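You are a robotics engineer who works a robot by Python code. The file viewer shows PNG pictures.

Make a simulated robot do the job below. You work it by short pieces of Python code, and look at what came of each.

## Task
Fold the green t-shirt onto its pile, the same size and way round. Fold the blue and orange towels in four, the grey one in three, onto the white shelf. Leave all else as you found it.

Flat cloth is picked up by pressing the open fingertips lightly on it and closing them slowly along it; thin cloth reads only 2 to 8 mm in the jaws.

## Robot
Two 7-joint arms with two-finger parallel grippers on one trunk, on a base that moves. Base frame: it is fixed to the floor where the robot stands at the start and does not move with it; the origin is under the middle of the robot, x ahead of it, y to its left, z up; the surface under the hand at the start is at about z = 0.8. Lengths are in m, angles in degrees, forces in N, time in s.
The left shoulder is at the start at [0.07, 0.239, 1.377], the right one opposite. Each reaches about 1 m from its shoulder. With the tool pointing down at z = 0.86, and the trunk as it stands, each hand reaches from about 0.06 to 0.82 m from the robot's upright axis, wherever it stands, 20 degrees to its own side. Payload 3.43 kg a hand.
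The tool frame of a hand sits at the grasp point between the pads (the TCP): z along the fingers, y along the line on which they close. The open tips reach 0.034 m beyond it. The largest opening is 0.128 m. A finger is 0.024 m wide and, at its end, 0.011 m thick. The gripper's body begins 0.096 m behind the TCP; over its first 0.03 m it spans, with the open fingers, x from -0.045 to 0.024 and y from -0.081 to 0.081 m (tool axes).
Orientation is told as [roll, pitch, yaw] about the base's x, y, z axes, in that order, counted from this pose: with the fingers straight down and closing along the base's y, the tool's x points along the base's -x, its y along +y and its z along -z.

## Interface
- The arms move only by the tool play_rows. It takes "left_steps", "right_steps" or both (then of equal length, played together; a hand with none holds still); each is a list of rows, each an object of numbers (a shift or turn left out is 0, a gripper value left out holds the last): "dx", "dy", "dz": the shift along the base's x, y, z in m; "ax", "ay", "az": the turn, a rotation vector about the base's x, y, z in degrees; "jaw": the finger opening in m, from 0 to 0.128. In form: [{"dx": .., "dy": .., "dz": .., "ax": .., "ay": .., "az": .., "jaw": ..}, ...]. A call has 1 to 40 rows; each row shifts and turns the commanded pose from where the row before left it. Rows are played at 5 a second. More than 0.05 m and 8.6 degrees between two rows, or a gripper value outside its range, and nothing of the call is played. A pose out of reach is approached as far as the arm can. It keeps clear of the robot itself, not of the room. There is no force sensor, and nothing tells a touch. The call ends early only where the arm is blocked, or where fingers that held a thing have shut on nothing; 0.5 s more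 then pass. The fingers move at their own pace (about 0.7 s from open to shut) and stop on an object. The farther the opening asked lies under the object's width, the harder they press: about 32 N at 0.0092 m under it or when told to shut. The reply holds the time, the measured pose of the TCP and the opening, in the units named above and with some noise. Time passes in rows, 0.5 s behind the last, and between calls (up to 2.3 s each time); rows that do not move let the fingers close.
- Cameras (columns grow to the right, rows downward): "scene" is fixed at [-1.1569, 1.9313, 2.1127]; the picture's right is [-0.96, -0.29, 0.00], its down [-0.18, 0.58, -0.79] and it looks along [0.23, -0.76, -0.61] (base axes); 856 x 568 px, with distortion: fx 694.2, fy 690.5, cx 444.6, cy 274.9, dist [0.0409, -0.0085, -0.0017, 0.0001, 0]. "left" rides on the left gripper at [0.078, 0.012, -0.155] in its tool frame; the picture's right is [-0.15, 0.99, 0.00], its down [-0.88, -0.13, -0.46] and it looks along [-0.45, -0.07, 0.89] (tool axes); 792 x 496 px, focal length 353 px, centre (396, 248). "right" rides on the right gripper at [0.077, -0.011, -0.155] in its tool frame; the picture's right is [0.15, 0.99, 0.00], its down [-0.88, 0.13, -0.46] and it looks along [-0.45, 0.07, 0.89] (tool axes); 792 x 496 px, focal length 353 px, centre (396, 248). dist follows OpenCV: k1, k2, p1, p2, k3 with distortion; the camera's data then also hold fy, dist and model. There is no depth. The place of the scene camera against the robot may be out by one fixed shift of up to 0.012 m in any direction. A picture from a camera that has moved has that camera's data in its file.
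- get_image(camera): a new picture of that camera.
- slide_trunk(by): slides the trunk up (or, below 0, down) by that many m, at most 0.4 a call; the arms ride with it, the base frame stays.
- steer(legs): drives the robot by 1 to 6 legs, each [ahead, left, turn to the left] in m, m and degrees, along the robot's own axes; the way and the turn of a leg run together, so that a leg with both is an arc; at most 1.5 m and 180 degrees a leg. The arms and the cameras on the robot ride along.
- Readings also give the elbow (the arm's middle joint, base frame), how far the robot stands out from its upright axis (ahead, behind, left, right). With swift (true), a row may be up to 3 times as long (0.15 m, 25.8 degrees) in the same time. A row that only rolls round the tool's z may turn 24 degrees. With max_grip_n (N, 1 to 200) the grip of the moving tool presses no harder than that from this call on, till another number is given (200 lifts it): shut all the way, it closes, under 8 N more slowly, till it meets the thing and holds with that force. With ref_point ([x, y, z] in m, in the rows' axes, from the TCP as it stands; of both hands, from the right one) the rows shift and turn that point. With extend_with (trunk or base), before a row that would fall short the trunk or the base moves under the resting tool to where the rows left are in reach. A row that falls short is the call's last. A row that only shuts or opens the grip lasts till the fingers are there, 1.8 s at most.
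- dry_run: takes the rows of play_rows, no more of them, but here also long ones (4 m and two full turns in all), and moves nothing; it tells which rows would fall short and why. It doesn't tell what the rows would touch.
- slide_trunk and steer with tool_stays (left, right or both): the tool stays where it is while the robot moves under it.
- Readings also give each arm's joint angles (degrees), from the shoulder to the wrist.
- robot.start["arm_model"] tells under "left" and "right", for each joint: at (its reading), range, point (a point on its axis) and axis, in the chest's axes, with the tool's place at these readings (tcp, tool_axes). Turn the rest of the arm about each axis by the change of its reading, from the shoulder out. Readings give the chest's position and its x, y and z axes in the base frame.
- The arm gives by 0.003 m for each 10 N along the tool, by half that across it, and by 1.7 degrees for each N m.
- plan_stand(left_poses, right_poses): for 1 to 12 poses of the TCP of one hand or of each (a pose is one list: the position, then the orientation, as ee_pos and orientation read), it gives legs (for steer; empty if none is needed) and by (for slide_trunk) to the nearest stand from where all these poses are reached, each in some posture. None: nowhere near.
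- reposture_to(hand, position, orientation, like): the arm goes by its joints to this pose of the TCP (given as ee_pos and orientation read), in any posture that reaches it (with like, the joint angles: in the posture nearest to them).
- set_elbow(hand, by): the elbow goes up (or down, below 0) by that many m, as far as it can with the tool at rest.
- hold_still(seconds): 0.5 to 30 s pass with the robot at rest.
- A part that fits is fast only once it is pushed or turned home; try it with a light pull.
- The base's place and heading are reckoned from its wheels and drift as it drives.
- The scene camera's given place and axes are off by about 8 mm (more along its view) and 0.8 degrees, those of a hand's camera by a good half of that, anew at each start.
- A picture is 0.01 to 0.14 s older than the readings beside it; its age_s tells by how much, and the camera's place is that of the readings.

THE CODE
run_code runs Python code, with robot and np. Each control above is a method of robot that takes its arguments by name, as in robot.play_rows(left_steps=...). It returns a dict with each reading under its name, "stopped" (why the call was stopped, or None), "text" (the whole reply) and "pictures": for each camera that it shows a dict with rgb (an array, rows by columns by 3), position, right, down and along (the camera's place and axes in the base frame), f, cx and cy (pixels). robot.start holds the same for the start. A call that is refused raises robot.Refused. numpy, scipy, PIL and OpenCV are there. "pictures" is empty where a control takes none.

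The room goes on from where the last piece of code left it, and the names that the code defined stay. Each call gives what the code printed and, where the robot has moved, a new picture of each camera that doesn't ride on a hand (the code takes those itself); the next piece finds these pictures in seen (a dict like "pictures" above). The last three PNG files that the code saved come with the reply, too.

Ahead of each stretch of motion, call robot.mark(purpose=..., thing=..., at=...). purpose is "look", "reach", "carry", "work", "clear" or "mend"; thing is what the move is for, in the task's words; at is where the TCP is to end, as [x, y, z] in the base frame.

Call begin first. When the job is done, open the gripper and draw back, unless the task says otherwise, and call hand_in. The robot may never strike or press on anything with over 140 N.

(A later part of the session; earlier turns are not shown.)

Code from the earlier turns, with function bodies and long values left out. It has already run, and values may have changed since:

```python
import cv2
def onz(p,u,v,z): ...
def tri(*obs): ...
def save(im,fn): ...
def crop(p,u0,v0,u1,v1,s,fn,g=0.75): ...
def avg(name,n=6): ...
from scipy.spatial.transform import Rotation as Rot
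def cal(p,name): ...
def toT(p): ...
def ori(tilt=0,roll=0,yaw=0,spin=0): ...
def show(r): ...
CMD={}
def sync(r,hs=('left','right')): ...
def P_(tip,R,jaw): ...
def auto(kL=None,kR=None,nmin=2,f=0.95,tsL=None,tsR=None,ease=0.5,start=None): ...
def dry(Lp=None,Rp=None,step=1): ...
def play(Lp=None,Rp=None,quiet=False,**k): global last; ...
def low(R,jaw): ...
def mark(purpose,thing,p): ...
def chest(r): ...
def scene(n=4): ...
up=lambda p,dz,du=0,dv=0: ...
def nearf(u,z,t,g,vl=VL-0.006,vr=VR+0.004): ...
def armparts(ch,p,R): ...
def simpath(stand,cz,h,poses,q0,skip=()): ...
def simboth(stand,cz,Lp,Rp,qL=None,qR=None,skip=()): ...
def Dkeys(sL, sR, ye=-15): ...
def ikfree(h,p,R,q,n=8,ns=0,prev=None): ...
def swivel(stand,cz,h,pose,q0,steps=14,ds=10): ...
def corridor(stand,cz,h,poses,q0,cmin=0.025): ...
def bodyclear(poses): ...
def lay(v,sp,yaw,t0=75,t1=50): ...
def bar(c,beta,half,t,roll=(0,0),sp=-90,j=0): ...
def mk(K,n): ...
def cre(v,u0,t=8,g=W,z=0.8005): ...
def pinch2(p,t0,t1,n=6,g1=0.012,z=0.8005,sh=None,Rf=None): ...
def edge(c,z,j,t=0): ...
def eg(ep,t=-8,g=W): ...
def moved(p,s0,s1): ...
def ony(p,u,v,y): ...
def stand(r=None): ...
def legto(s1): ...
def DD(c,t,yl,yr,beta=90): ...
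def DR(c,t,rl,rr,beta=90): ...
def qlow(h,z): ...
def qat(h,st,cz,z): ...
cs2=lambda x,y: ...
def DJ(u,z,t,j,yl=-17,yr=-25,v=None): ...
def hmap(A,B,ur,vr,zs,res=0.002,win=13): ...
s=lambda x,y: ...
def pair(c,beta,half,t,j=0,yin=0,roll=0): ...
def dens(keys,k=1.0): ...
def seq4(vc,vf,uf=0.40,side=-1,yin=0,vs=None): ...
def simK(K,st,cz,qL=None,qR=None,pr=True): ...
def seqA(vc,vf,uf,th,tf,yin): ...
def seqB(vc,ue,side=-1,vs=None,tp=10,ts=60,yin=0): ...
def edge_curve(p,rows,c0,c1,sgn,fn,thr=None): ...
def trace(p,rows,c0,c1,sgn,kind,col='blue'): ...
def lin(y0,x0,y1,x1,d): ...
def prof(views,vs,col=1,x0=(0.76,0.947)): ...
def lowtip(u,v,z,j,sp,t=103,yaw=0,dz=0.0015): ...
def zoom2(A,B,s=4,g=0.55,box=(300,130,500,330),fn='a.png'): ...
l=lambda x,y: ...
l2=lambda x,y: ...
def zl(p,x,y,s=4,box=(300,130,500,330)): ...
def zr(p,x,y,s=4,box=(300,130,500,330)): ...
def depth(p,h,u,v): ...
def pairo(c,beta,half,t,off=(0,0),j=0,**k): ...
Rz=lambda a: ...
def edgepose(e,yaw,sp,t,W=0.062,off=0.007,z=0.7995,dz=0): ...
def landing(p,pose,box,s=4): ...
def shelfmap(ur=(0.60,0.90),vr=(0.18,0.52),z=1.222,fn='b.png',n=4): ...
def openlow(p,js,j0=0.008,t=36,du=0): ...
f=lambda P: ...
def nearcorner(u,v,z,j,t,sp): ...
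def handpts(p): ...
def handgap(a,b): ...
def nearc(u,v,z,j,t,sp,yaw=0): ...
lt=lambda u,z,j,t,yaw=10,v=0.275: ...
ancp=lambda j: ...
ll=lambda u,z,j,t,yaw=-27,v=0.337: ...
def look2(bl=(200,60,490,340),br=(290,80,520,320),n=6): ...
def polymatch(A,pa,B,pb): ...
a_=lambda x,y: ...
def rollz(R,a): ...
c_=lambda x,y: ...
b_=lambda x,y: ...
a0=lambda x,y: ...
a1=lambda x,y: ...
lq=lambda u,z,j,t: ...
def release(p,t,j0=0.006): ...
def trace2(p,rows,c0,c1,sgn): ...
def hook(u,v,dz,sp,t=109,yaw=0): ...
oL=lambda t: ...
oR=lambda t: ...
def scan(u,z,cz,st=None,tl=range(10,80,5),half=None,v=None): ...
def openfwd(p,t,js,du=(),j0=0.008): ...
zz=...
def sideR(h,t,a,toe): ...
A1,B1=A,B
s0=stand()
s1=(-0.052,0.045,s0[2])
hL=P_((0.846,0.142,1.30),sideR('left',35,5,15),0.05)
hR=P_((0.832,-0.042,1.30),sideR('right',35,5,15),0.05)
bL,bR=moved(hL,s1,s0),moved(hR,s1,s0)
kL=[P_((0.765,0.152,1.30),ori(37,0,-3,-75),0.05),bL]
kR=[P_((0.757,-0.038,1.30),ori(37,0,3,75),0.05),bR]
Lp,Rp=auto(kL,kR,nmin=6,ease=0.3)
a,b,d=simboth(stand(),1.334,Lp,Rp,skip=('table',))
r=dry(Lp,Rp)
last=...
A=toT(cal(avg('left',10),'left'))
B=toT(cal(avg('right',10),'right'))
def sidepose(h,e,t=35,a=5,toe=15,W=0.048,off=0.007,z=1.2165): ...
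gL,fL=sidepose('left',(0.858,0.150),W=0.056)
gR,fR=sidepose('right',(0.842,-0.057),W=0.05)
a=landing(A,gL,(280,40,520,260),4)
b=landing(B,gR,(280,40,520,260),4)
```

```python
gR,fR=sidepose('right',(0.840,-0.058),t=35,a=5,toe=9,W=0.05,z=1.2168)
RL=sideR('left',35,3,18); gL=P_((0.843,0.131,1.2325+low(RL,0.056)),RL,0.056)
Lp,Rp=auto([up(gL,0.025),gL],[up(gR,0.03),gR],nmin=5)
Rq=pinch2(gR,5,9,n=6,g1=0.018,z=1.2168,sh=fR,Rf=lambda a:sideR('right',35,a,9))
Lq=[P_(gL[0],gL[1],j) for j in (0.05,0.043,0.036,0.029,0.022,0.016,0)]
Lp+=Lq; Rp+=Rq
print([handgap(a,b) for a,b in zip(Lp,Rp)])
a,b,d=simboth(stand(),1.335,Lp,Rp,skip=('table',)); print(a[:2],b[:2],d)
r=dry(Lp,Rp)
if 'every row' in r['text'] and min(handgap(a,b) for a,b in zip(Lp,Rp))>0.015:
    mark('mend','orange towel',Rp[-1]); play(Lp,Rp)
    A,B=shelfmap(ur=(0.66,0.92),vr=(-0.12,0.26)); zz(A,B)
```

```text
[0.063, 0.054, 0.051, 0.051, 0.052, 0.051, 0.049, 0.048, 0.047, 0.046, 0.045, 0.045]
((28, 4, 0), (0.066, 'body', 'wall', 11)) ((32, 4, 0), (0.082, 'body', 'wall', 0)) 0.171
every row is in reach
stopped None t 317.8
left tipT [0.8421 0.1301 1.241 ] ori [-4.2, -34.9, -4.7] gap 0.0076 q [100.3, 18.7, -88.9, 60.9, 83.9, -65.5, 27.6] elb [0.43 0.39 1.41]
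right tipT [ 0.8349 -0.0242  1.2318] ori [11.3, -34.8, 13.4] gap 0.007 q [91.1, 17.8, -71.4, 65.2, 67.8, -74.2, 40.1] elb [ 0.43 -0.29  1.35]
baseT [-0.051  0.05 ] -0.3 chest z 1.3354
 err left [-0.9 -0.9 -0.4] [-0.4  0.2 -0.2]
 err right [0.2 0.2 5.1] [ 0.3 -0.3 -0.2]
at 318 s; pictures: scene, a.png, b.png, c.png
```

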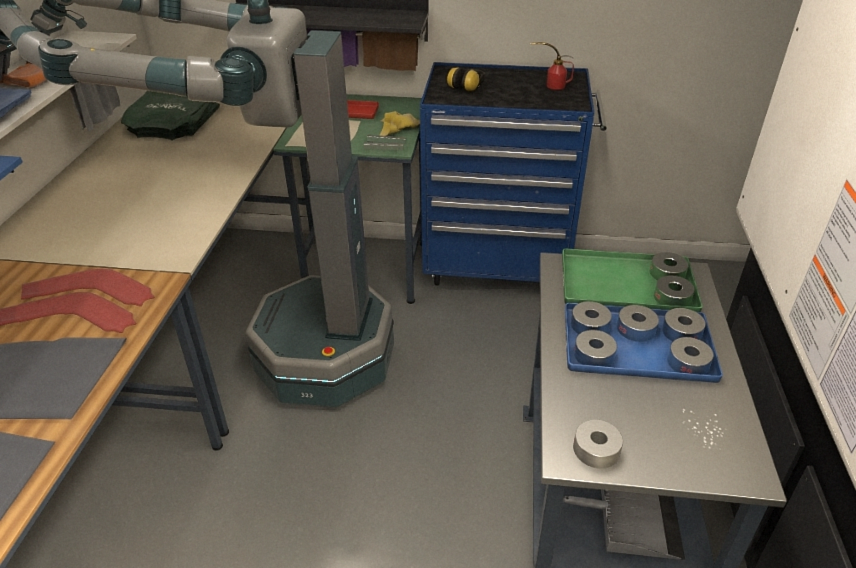

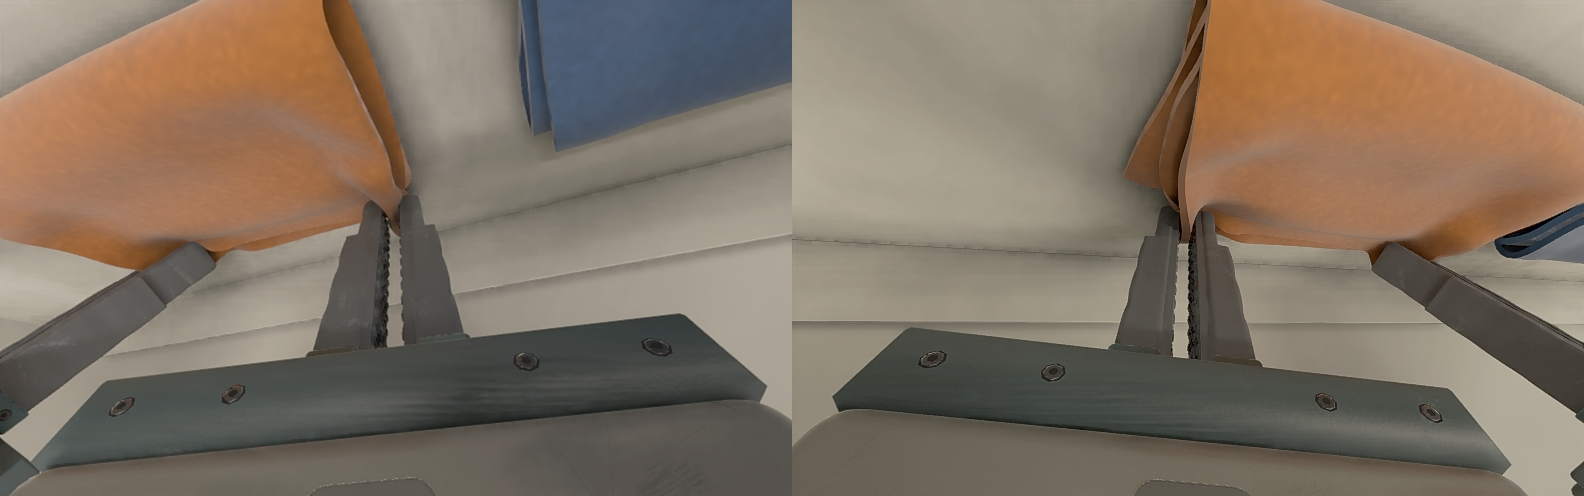

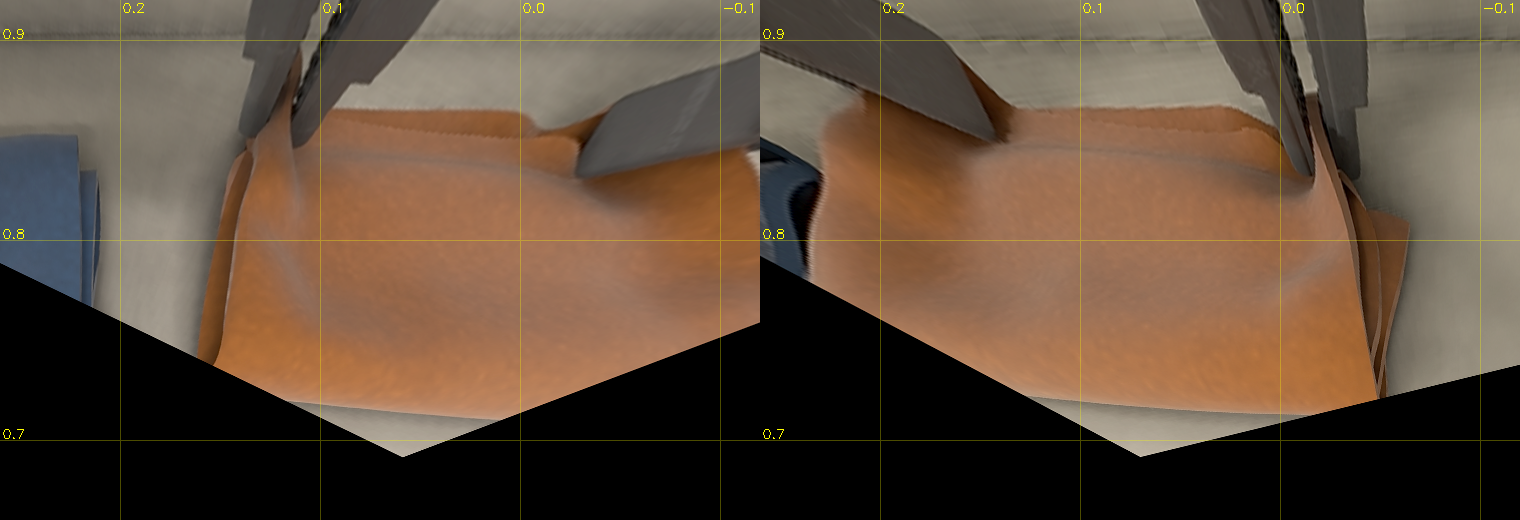

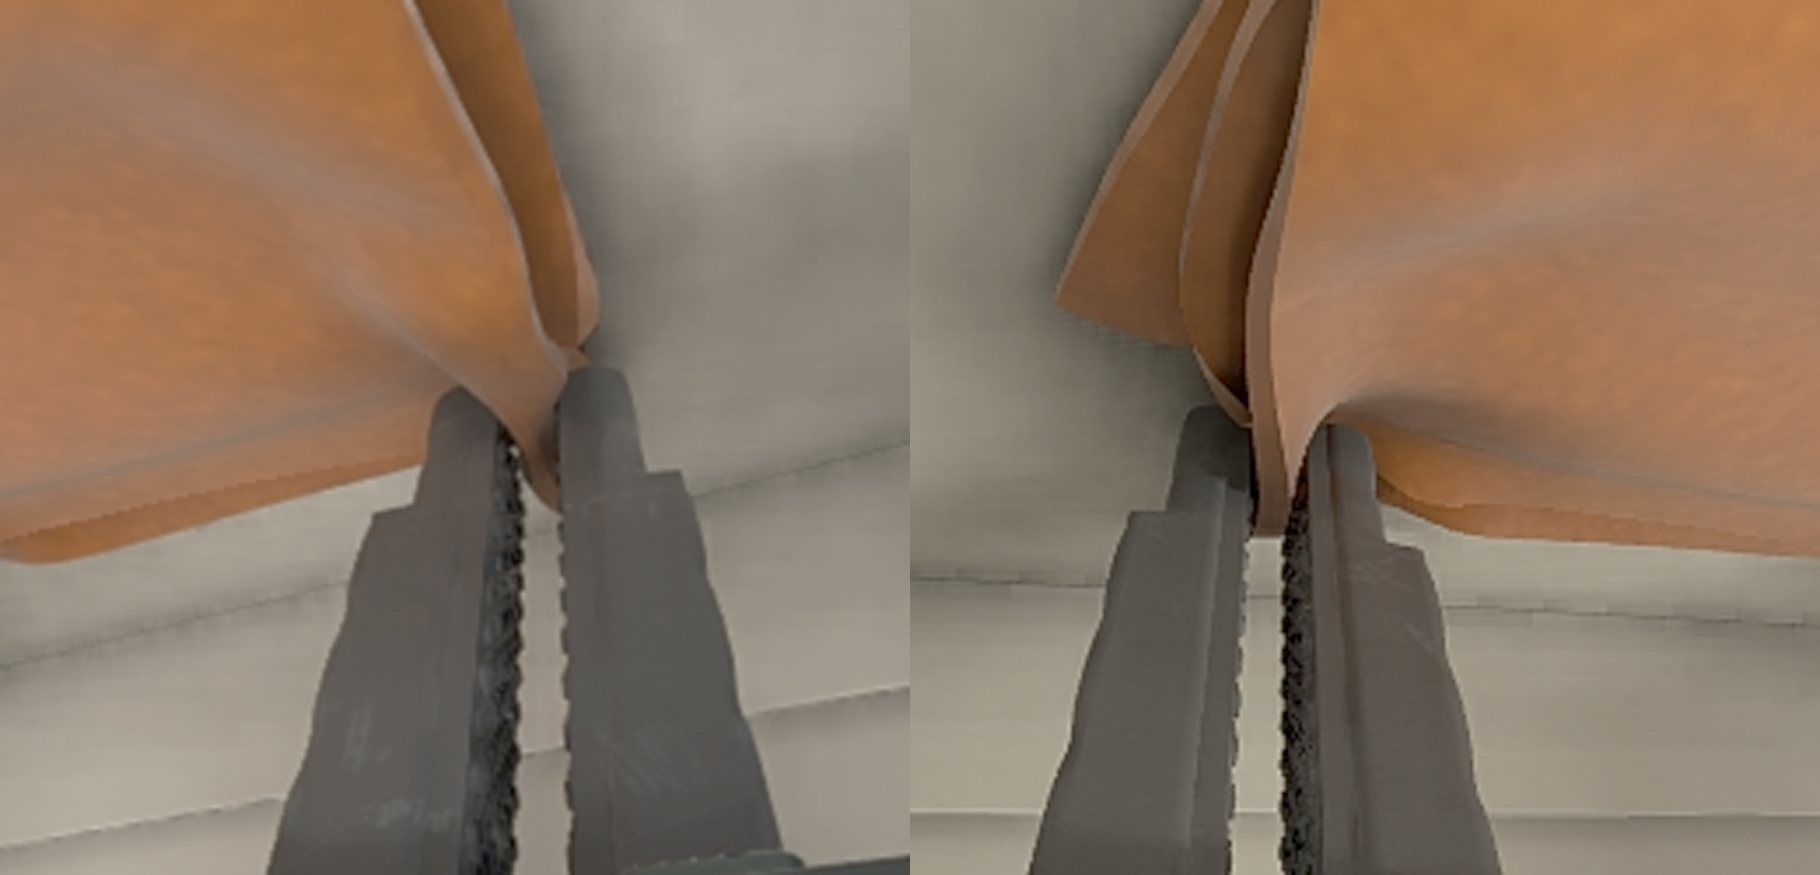

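```python
sync(last); pL0,pR0=CMD['left'],CMD['right']
CMD['left']=P_(pL0[0],pL0[1],0); CMD['right']=Rp[-1]
def mv(p,du,dz,dt=0,dv=0): return P_(p[0]+[du,dv,dz],Rot.from_euler('y',-dt,degrees=True).as_matrix()@p[1],0)
ks=[(-0.003,0.02,3),(-0.014,0.045,8),(-0.031,0.064,12)]
Lp,Rp=auto([mv(pL0,*k) for k in ks],[mv(pR0,*k) for k in ks],nmin=6)
r=dry(Lp,Rp)
if 'every row' in r['text']:
    mark('mend','orange towel',Rp[-1]); play(Lp,Rp)
    A,B=shelfmap(ur=(0.66,0.92),vr=(-0.12,0.26))
    S=scene(6); crop(S,0,30,130,110,10,'c.png',0.7)
```

```text
every row is in reach
stopped None t 319.6
left tipT [0.8122 0.131  1.3046] ori [1.1, -46.3, -8.1] gap 0.0076 q [105.3, 26.0, -90.8, 80.5, 72.2, -61.8, 42.4] elb [0.4  0.45 1.44]
right tipT [ 0.8038 -0.0225  1.2946] ori [10.8, -46.7, 13.6] gap 0.0062 q [93.2, 24.4, -72.2, 83.9, 59.0, -73.0, 52.1] elb [ 0.42 -0.34  1.37]
baseT [-0.051  0.05 ] -0.3 chest z 1.3356
 err left [ 1.1  0.8 -0.4] [ 0.4 -0.1  0.1]
 err right [-0.1  1.7 -1.2] [ 0.1  0.1 -0.1]
at 320 s; pictures: scene, a.png, b.png, c.png
```

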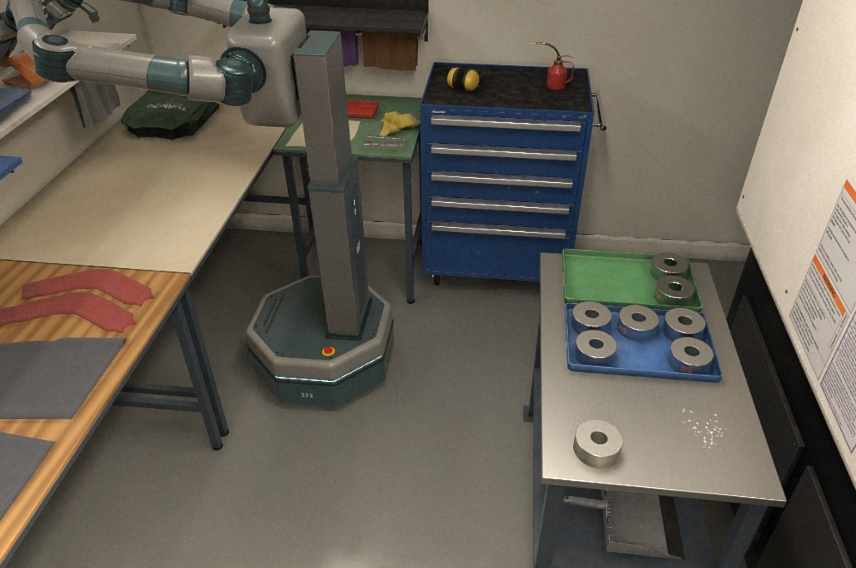

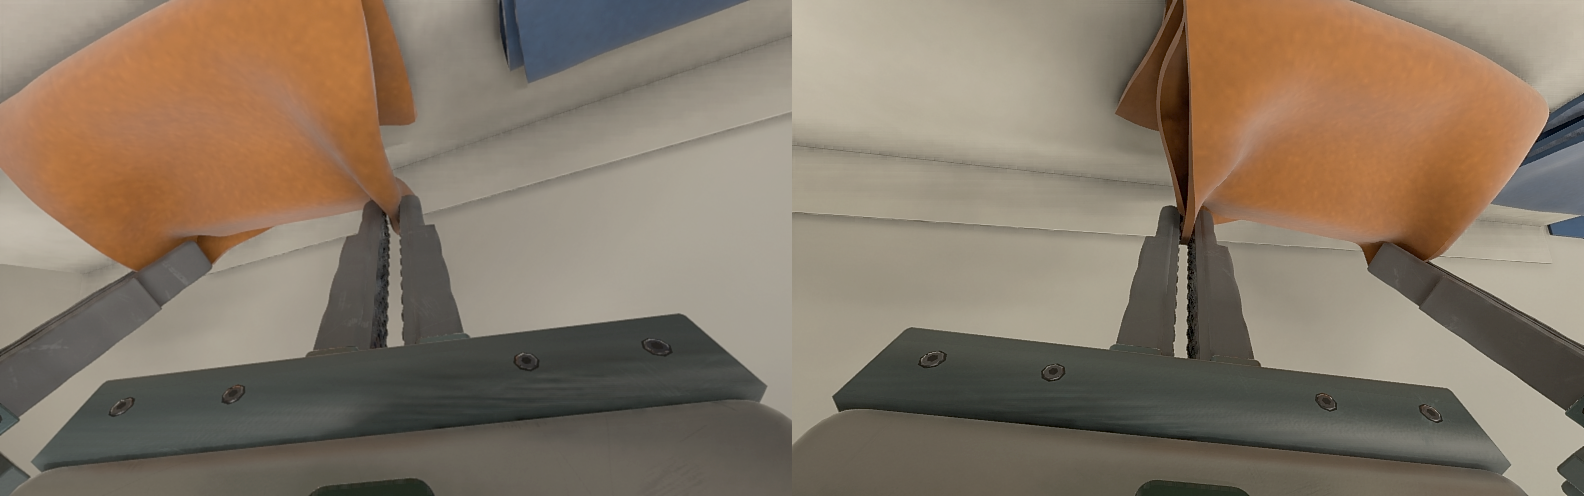

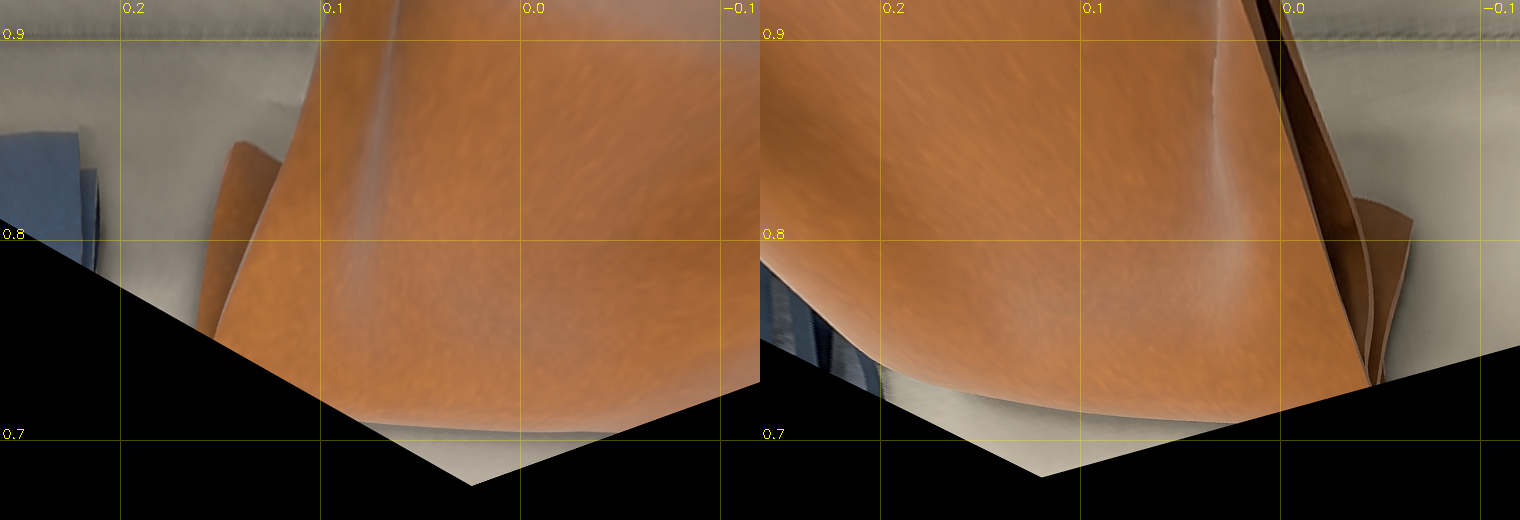

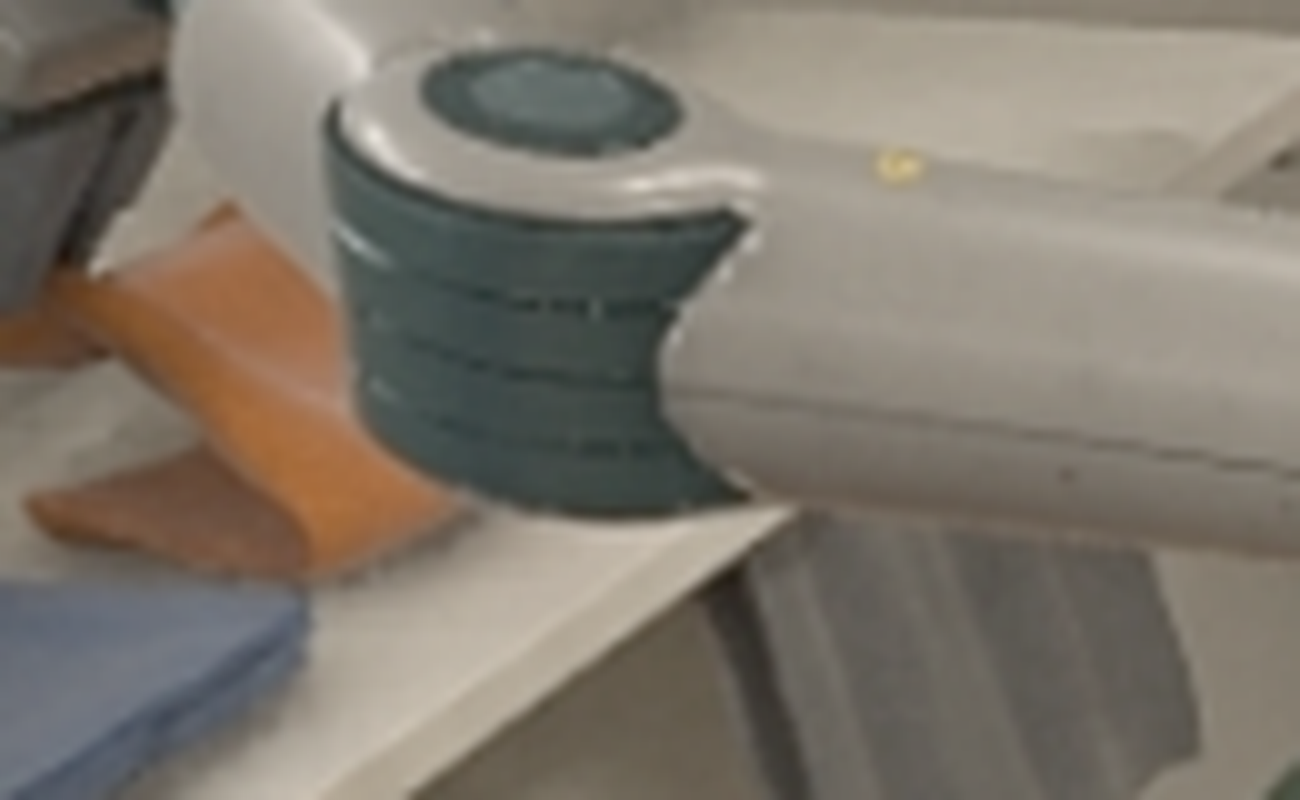

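```python
ksL=[(-0.036,0.047,9),(-0.036,0.026,4),(-0.033,0.009,0)]; ksR=[(-0.037,0.05,9),(-0.037,0.029,4),(-0.034,0.011,0)]
Lp,Rp=auto([mv(pL0,*k) for k in ksL],[mv(pR0,*k) for k in ksR],nmin=6)
r=dry(Lp,Rp)
if 'every row' in r['text']:
    mark('mend','orange towel',Rp[-1]); play(Lp,Rp)
    A,B=shelfmap(ur=(0.66,0.92),vr=(-0.12,0.26))
    S=scene(6); crop(S,0,30,130,110,10,'c.png',0.7)
```

```text
every row is in reach
stopped None t 321.4
left tipT [0.81   0.1301 1.2504] ori [-3.7, -35.1, -5.0] gap 0.0076 q [102.6, 22.5, -90.9, 71.0, 83.1, -65.9, 34.4] elb [0.42 0.42 1.43]
right tipT [ 0.8008 -0.0238  1.2441] ori [11.4, -34.8, 13.4] gap 0.0064 q [92.2, 21.6, -72.8, 74.9, 68.5, -76.3, 46.5] elb [ 0.43 -0.32  1.36]
baseT [-0.051  0.05 ] -0.3 chest z 1.3369
 err left [ 0.9 -0.   0.5] [ 0.3 -0.3 -0. ]
 err right [-0.2  0.4  1.3] [0.1 0.  0.1]
at 322 s; pictures: scene, a.png, b.png, c.png
```

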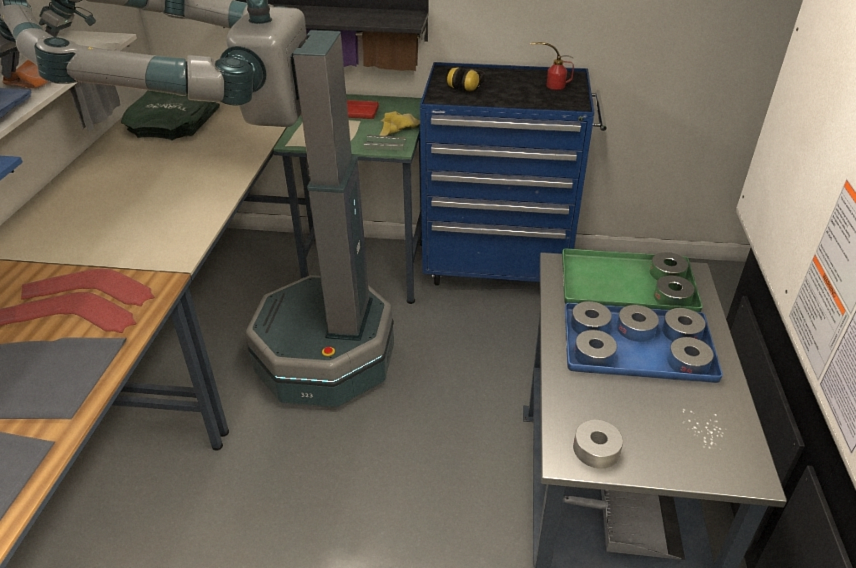

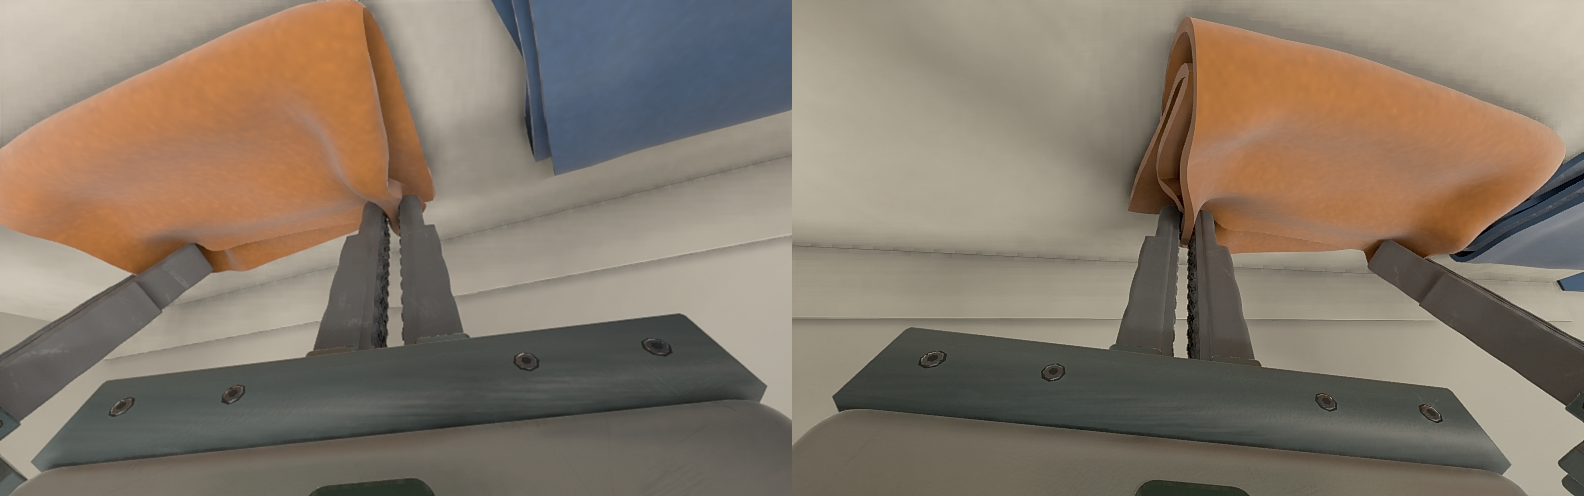

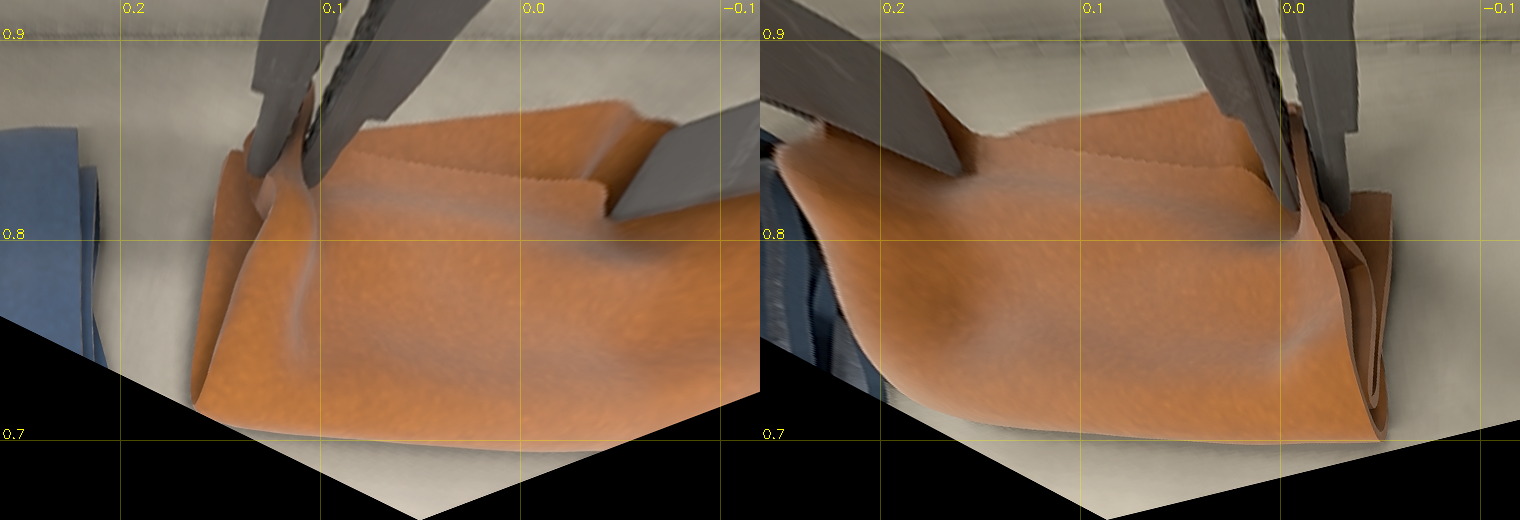

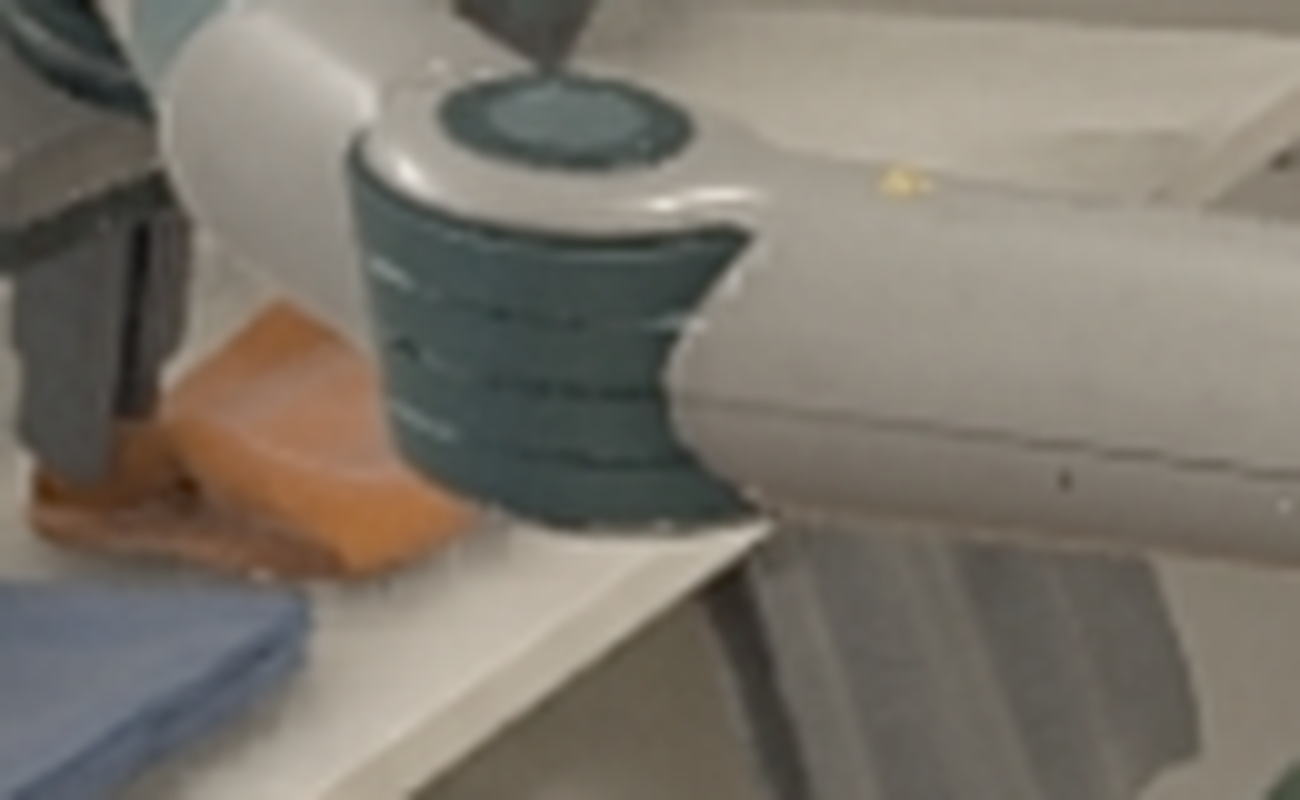

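```python
pl,pr=CMD['left'],CMD['right']
def openside(p,h,js,k=1.0,j0=0.007):
    s=1 if h=='left' else -1; R=p[1]; o=s*R[:,1]*np.sign(R[1,1]); o=np.array([o[0],o[1],0]); o/=np.linalg.norm(o)
    return [P_(p[0]+o*k*(j-j0)/2+[0,0,0.002*i],R,j) for i,j in enumerate(js)]
js=(0.02,0.034,0.048,0.058)
Lp=openside(pl,'left',js,0.6); Rp=openside(pr,'right',js,1.0)
Lp+=[up(Lp[-1],0.012,-0.002,0.002),up(Lp[-1],0.035,-0.008,0.004),up(Lp[-1],0.06,-0.02,0.005)]
Rp+=[up(Rp[-1],0.012,-0.002,-0.003),up(Rp[-1],0.035,-0.008,-0.006),up(Rp[-1],0.06,-0.02,-0.008)]
r=dry(Lp,Rp)
if 'every row' in r['text']:
    mark('clear','orange towel',Rp[-1]); play(Lp,Rp)
    A,B=shelfmap(ur=(0.66,0.92),vr=(-0.12,0.26))
    S=scene(6); crop(S,0,30,130,110,10,'c.png',0.7)
```

```text
every row is in reach
stopped None t 323.5
left tipT [0.795  0.1509 1.3158] ori [-3.7, -34.9, -4.9] gap 0.0584 q [107.7, 24.2, -89.2, 70.9, 87.3, -70.9, 32.0] elb [0.4  0.43 1.46]
right tipT [ 0.7853 -0.0582  1.308 ] ori [11.5, -34.7, 13.3] gap 0.0582 q [96.5, 24.5, -69.5, 75.8, 72.4, -81.8, 43.9] elb [ 0.42 -0.34  1.39]
baseT [-0.051  0.05 ] -0.3 chest z 1.3353
 err left [ 1.1  1.3 -0.2] [ 0.4 -0.1  0.1]
 err right [ 0.5 -0.8 -0.8] [0.2 0.1 0. ]
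at 324 s; pictures: scene, a.png, b.png, c.png
```

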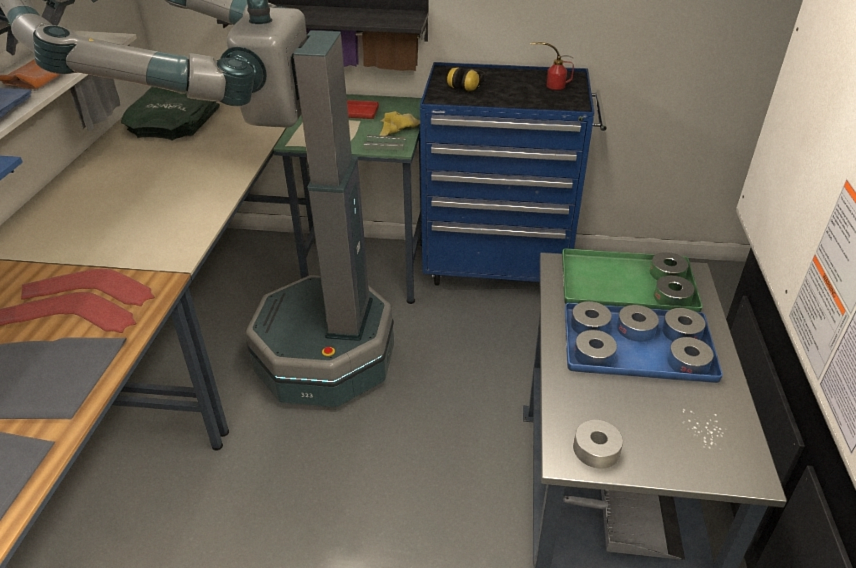

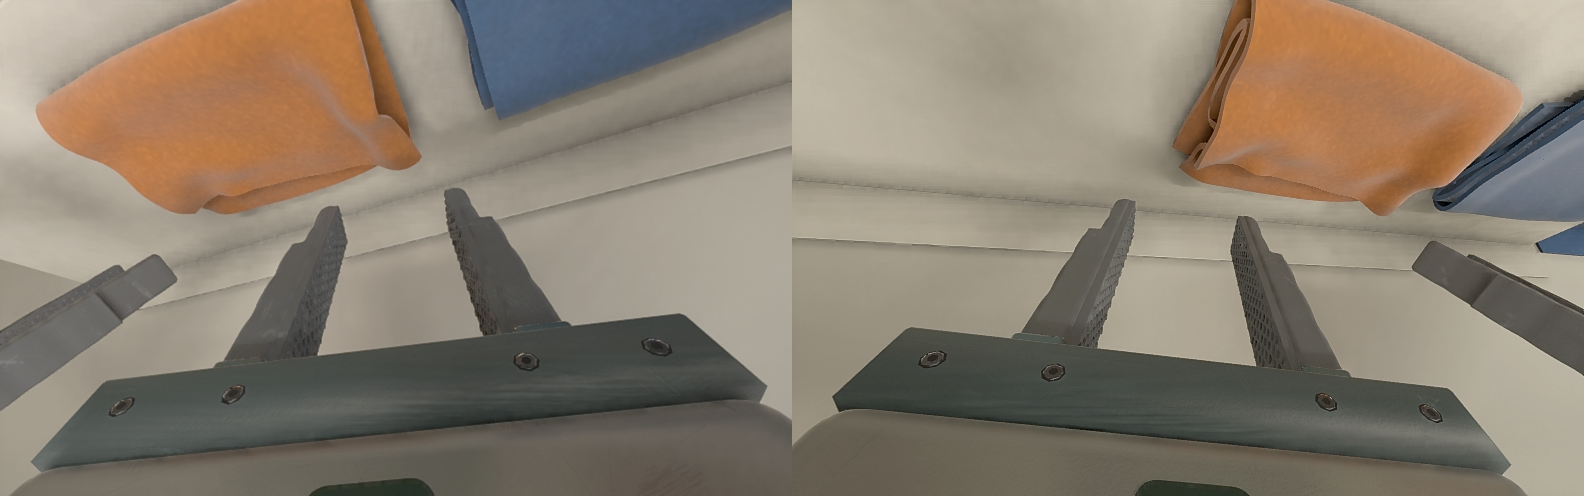

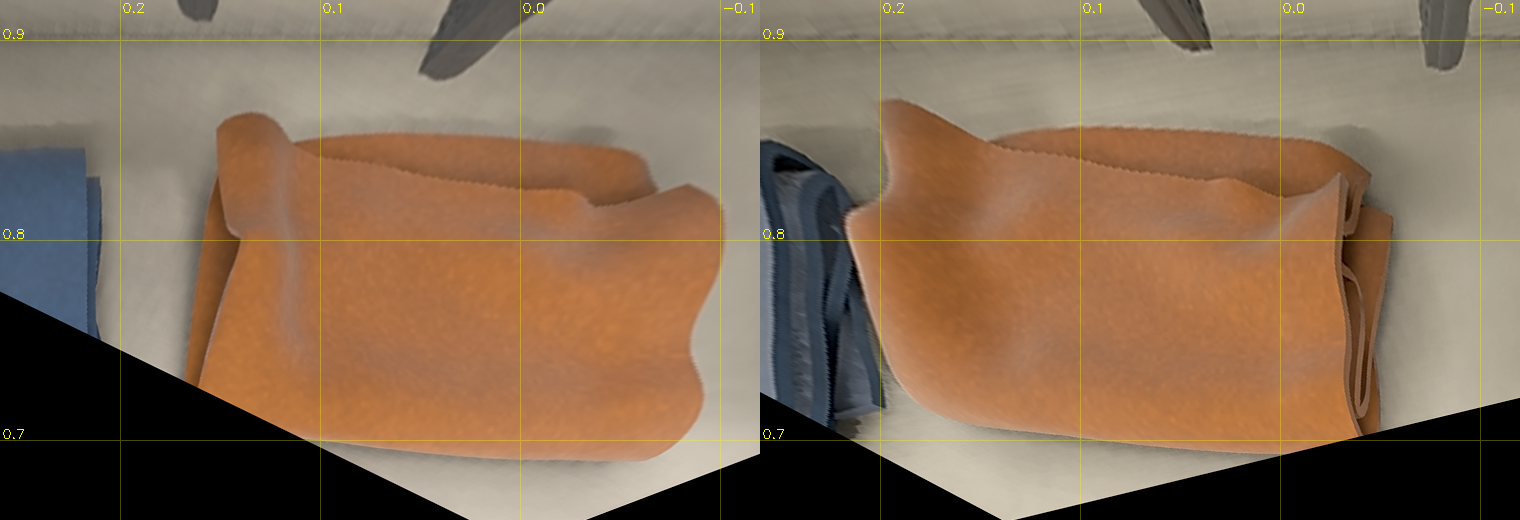

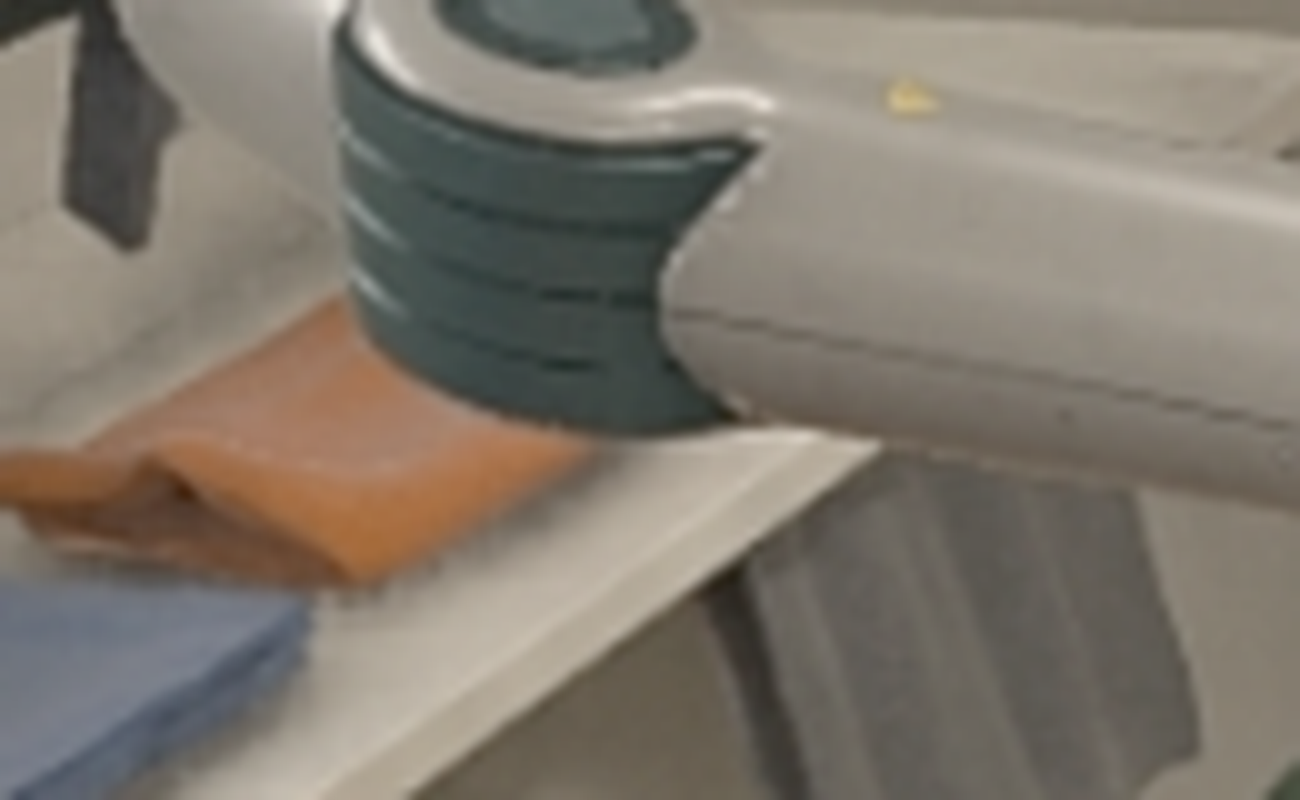

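```python
A=toT(cal(avg('left',12),'left')); B=toT(cal(avg('right',12),'right'))
crop(B,365,0,535,215,7,'a.png',0.55); crop(A,260,0,450,215,7,'b.png',0.55)
a=cv2.resize(A['rgb'][0:230,20:450],None,fx=3.3,fy=3.3,interpolation=cv2.INTER_CUBIC); b=cv2.resize(B['rgb'][0:230,340:770],None,fx=3.3,fy=3.3,interpolation=cv2.INTER_CUBIC)
save((255*(np.vstack([a,b])/255.)**0.65).astype(np.uint8),'c.png')
```

```text
at 324 s; pictures: a.png, b.png, c.png
```

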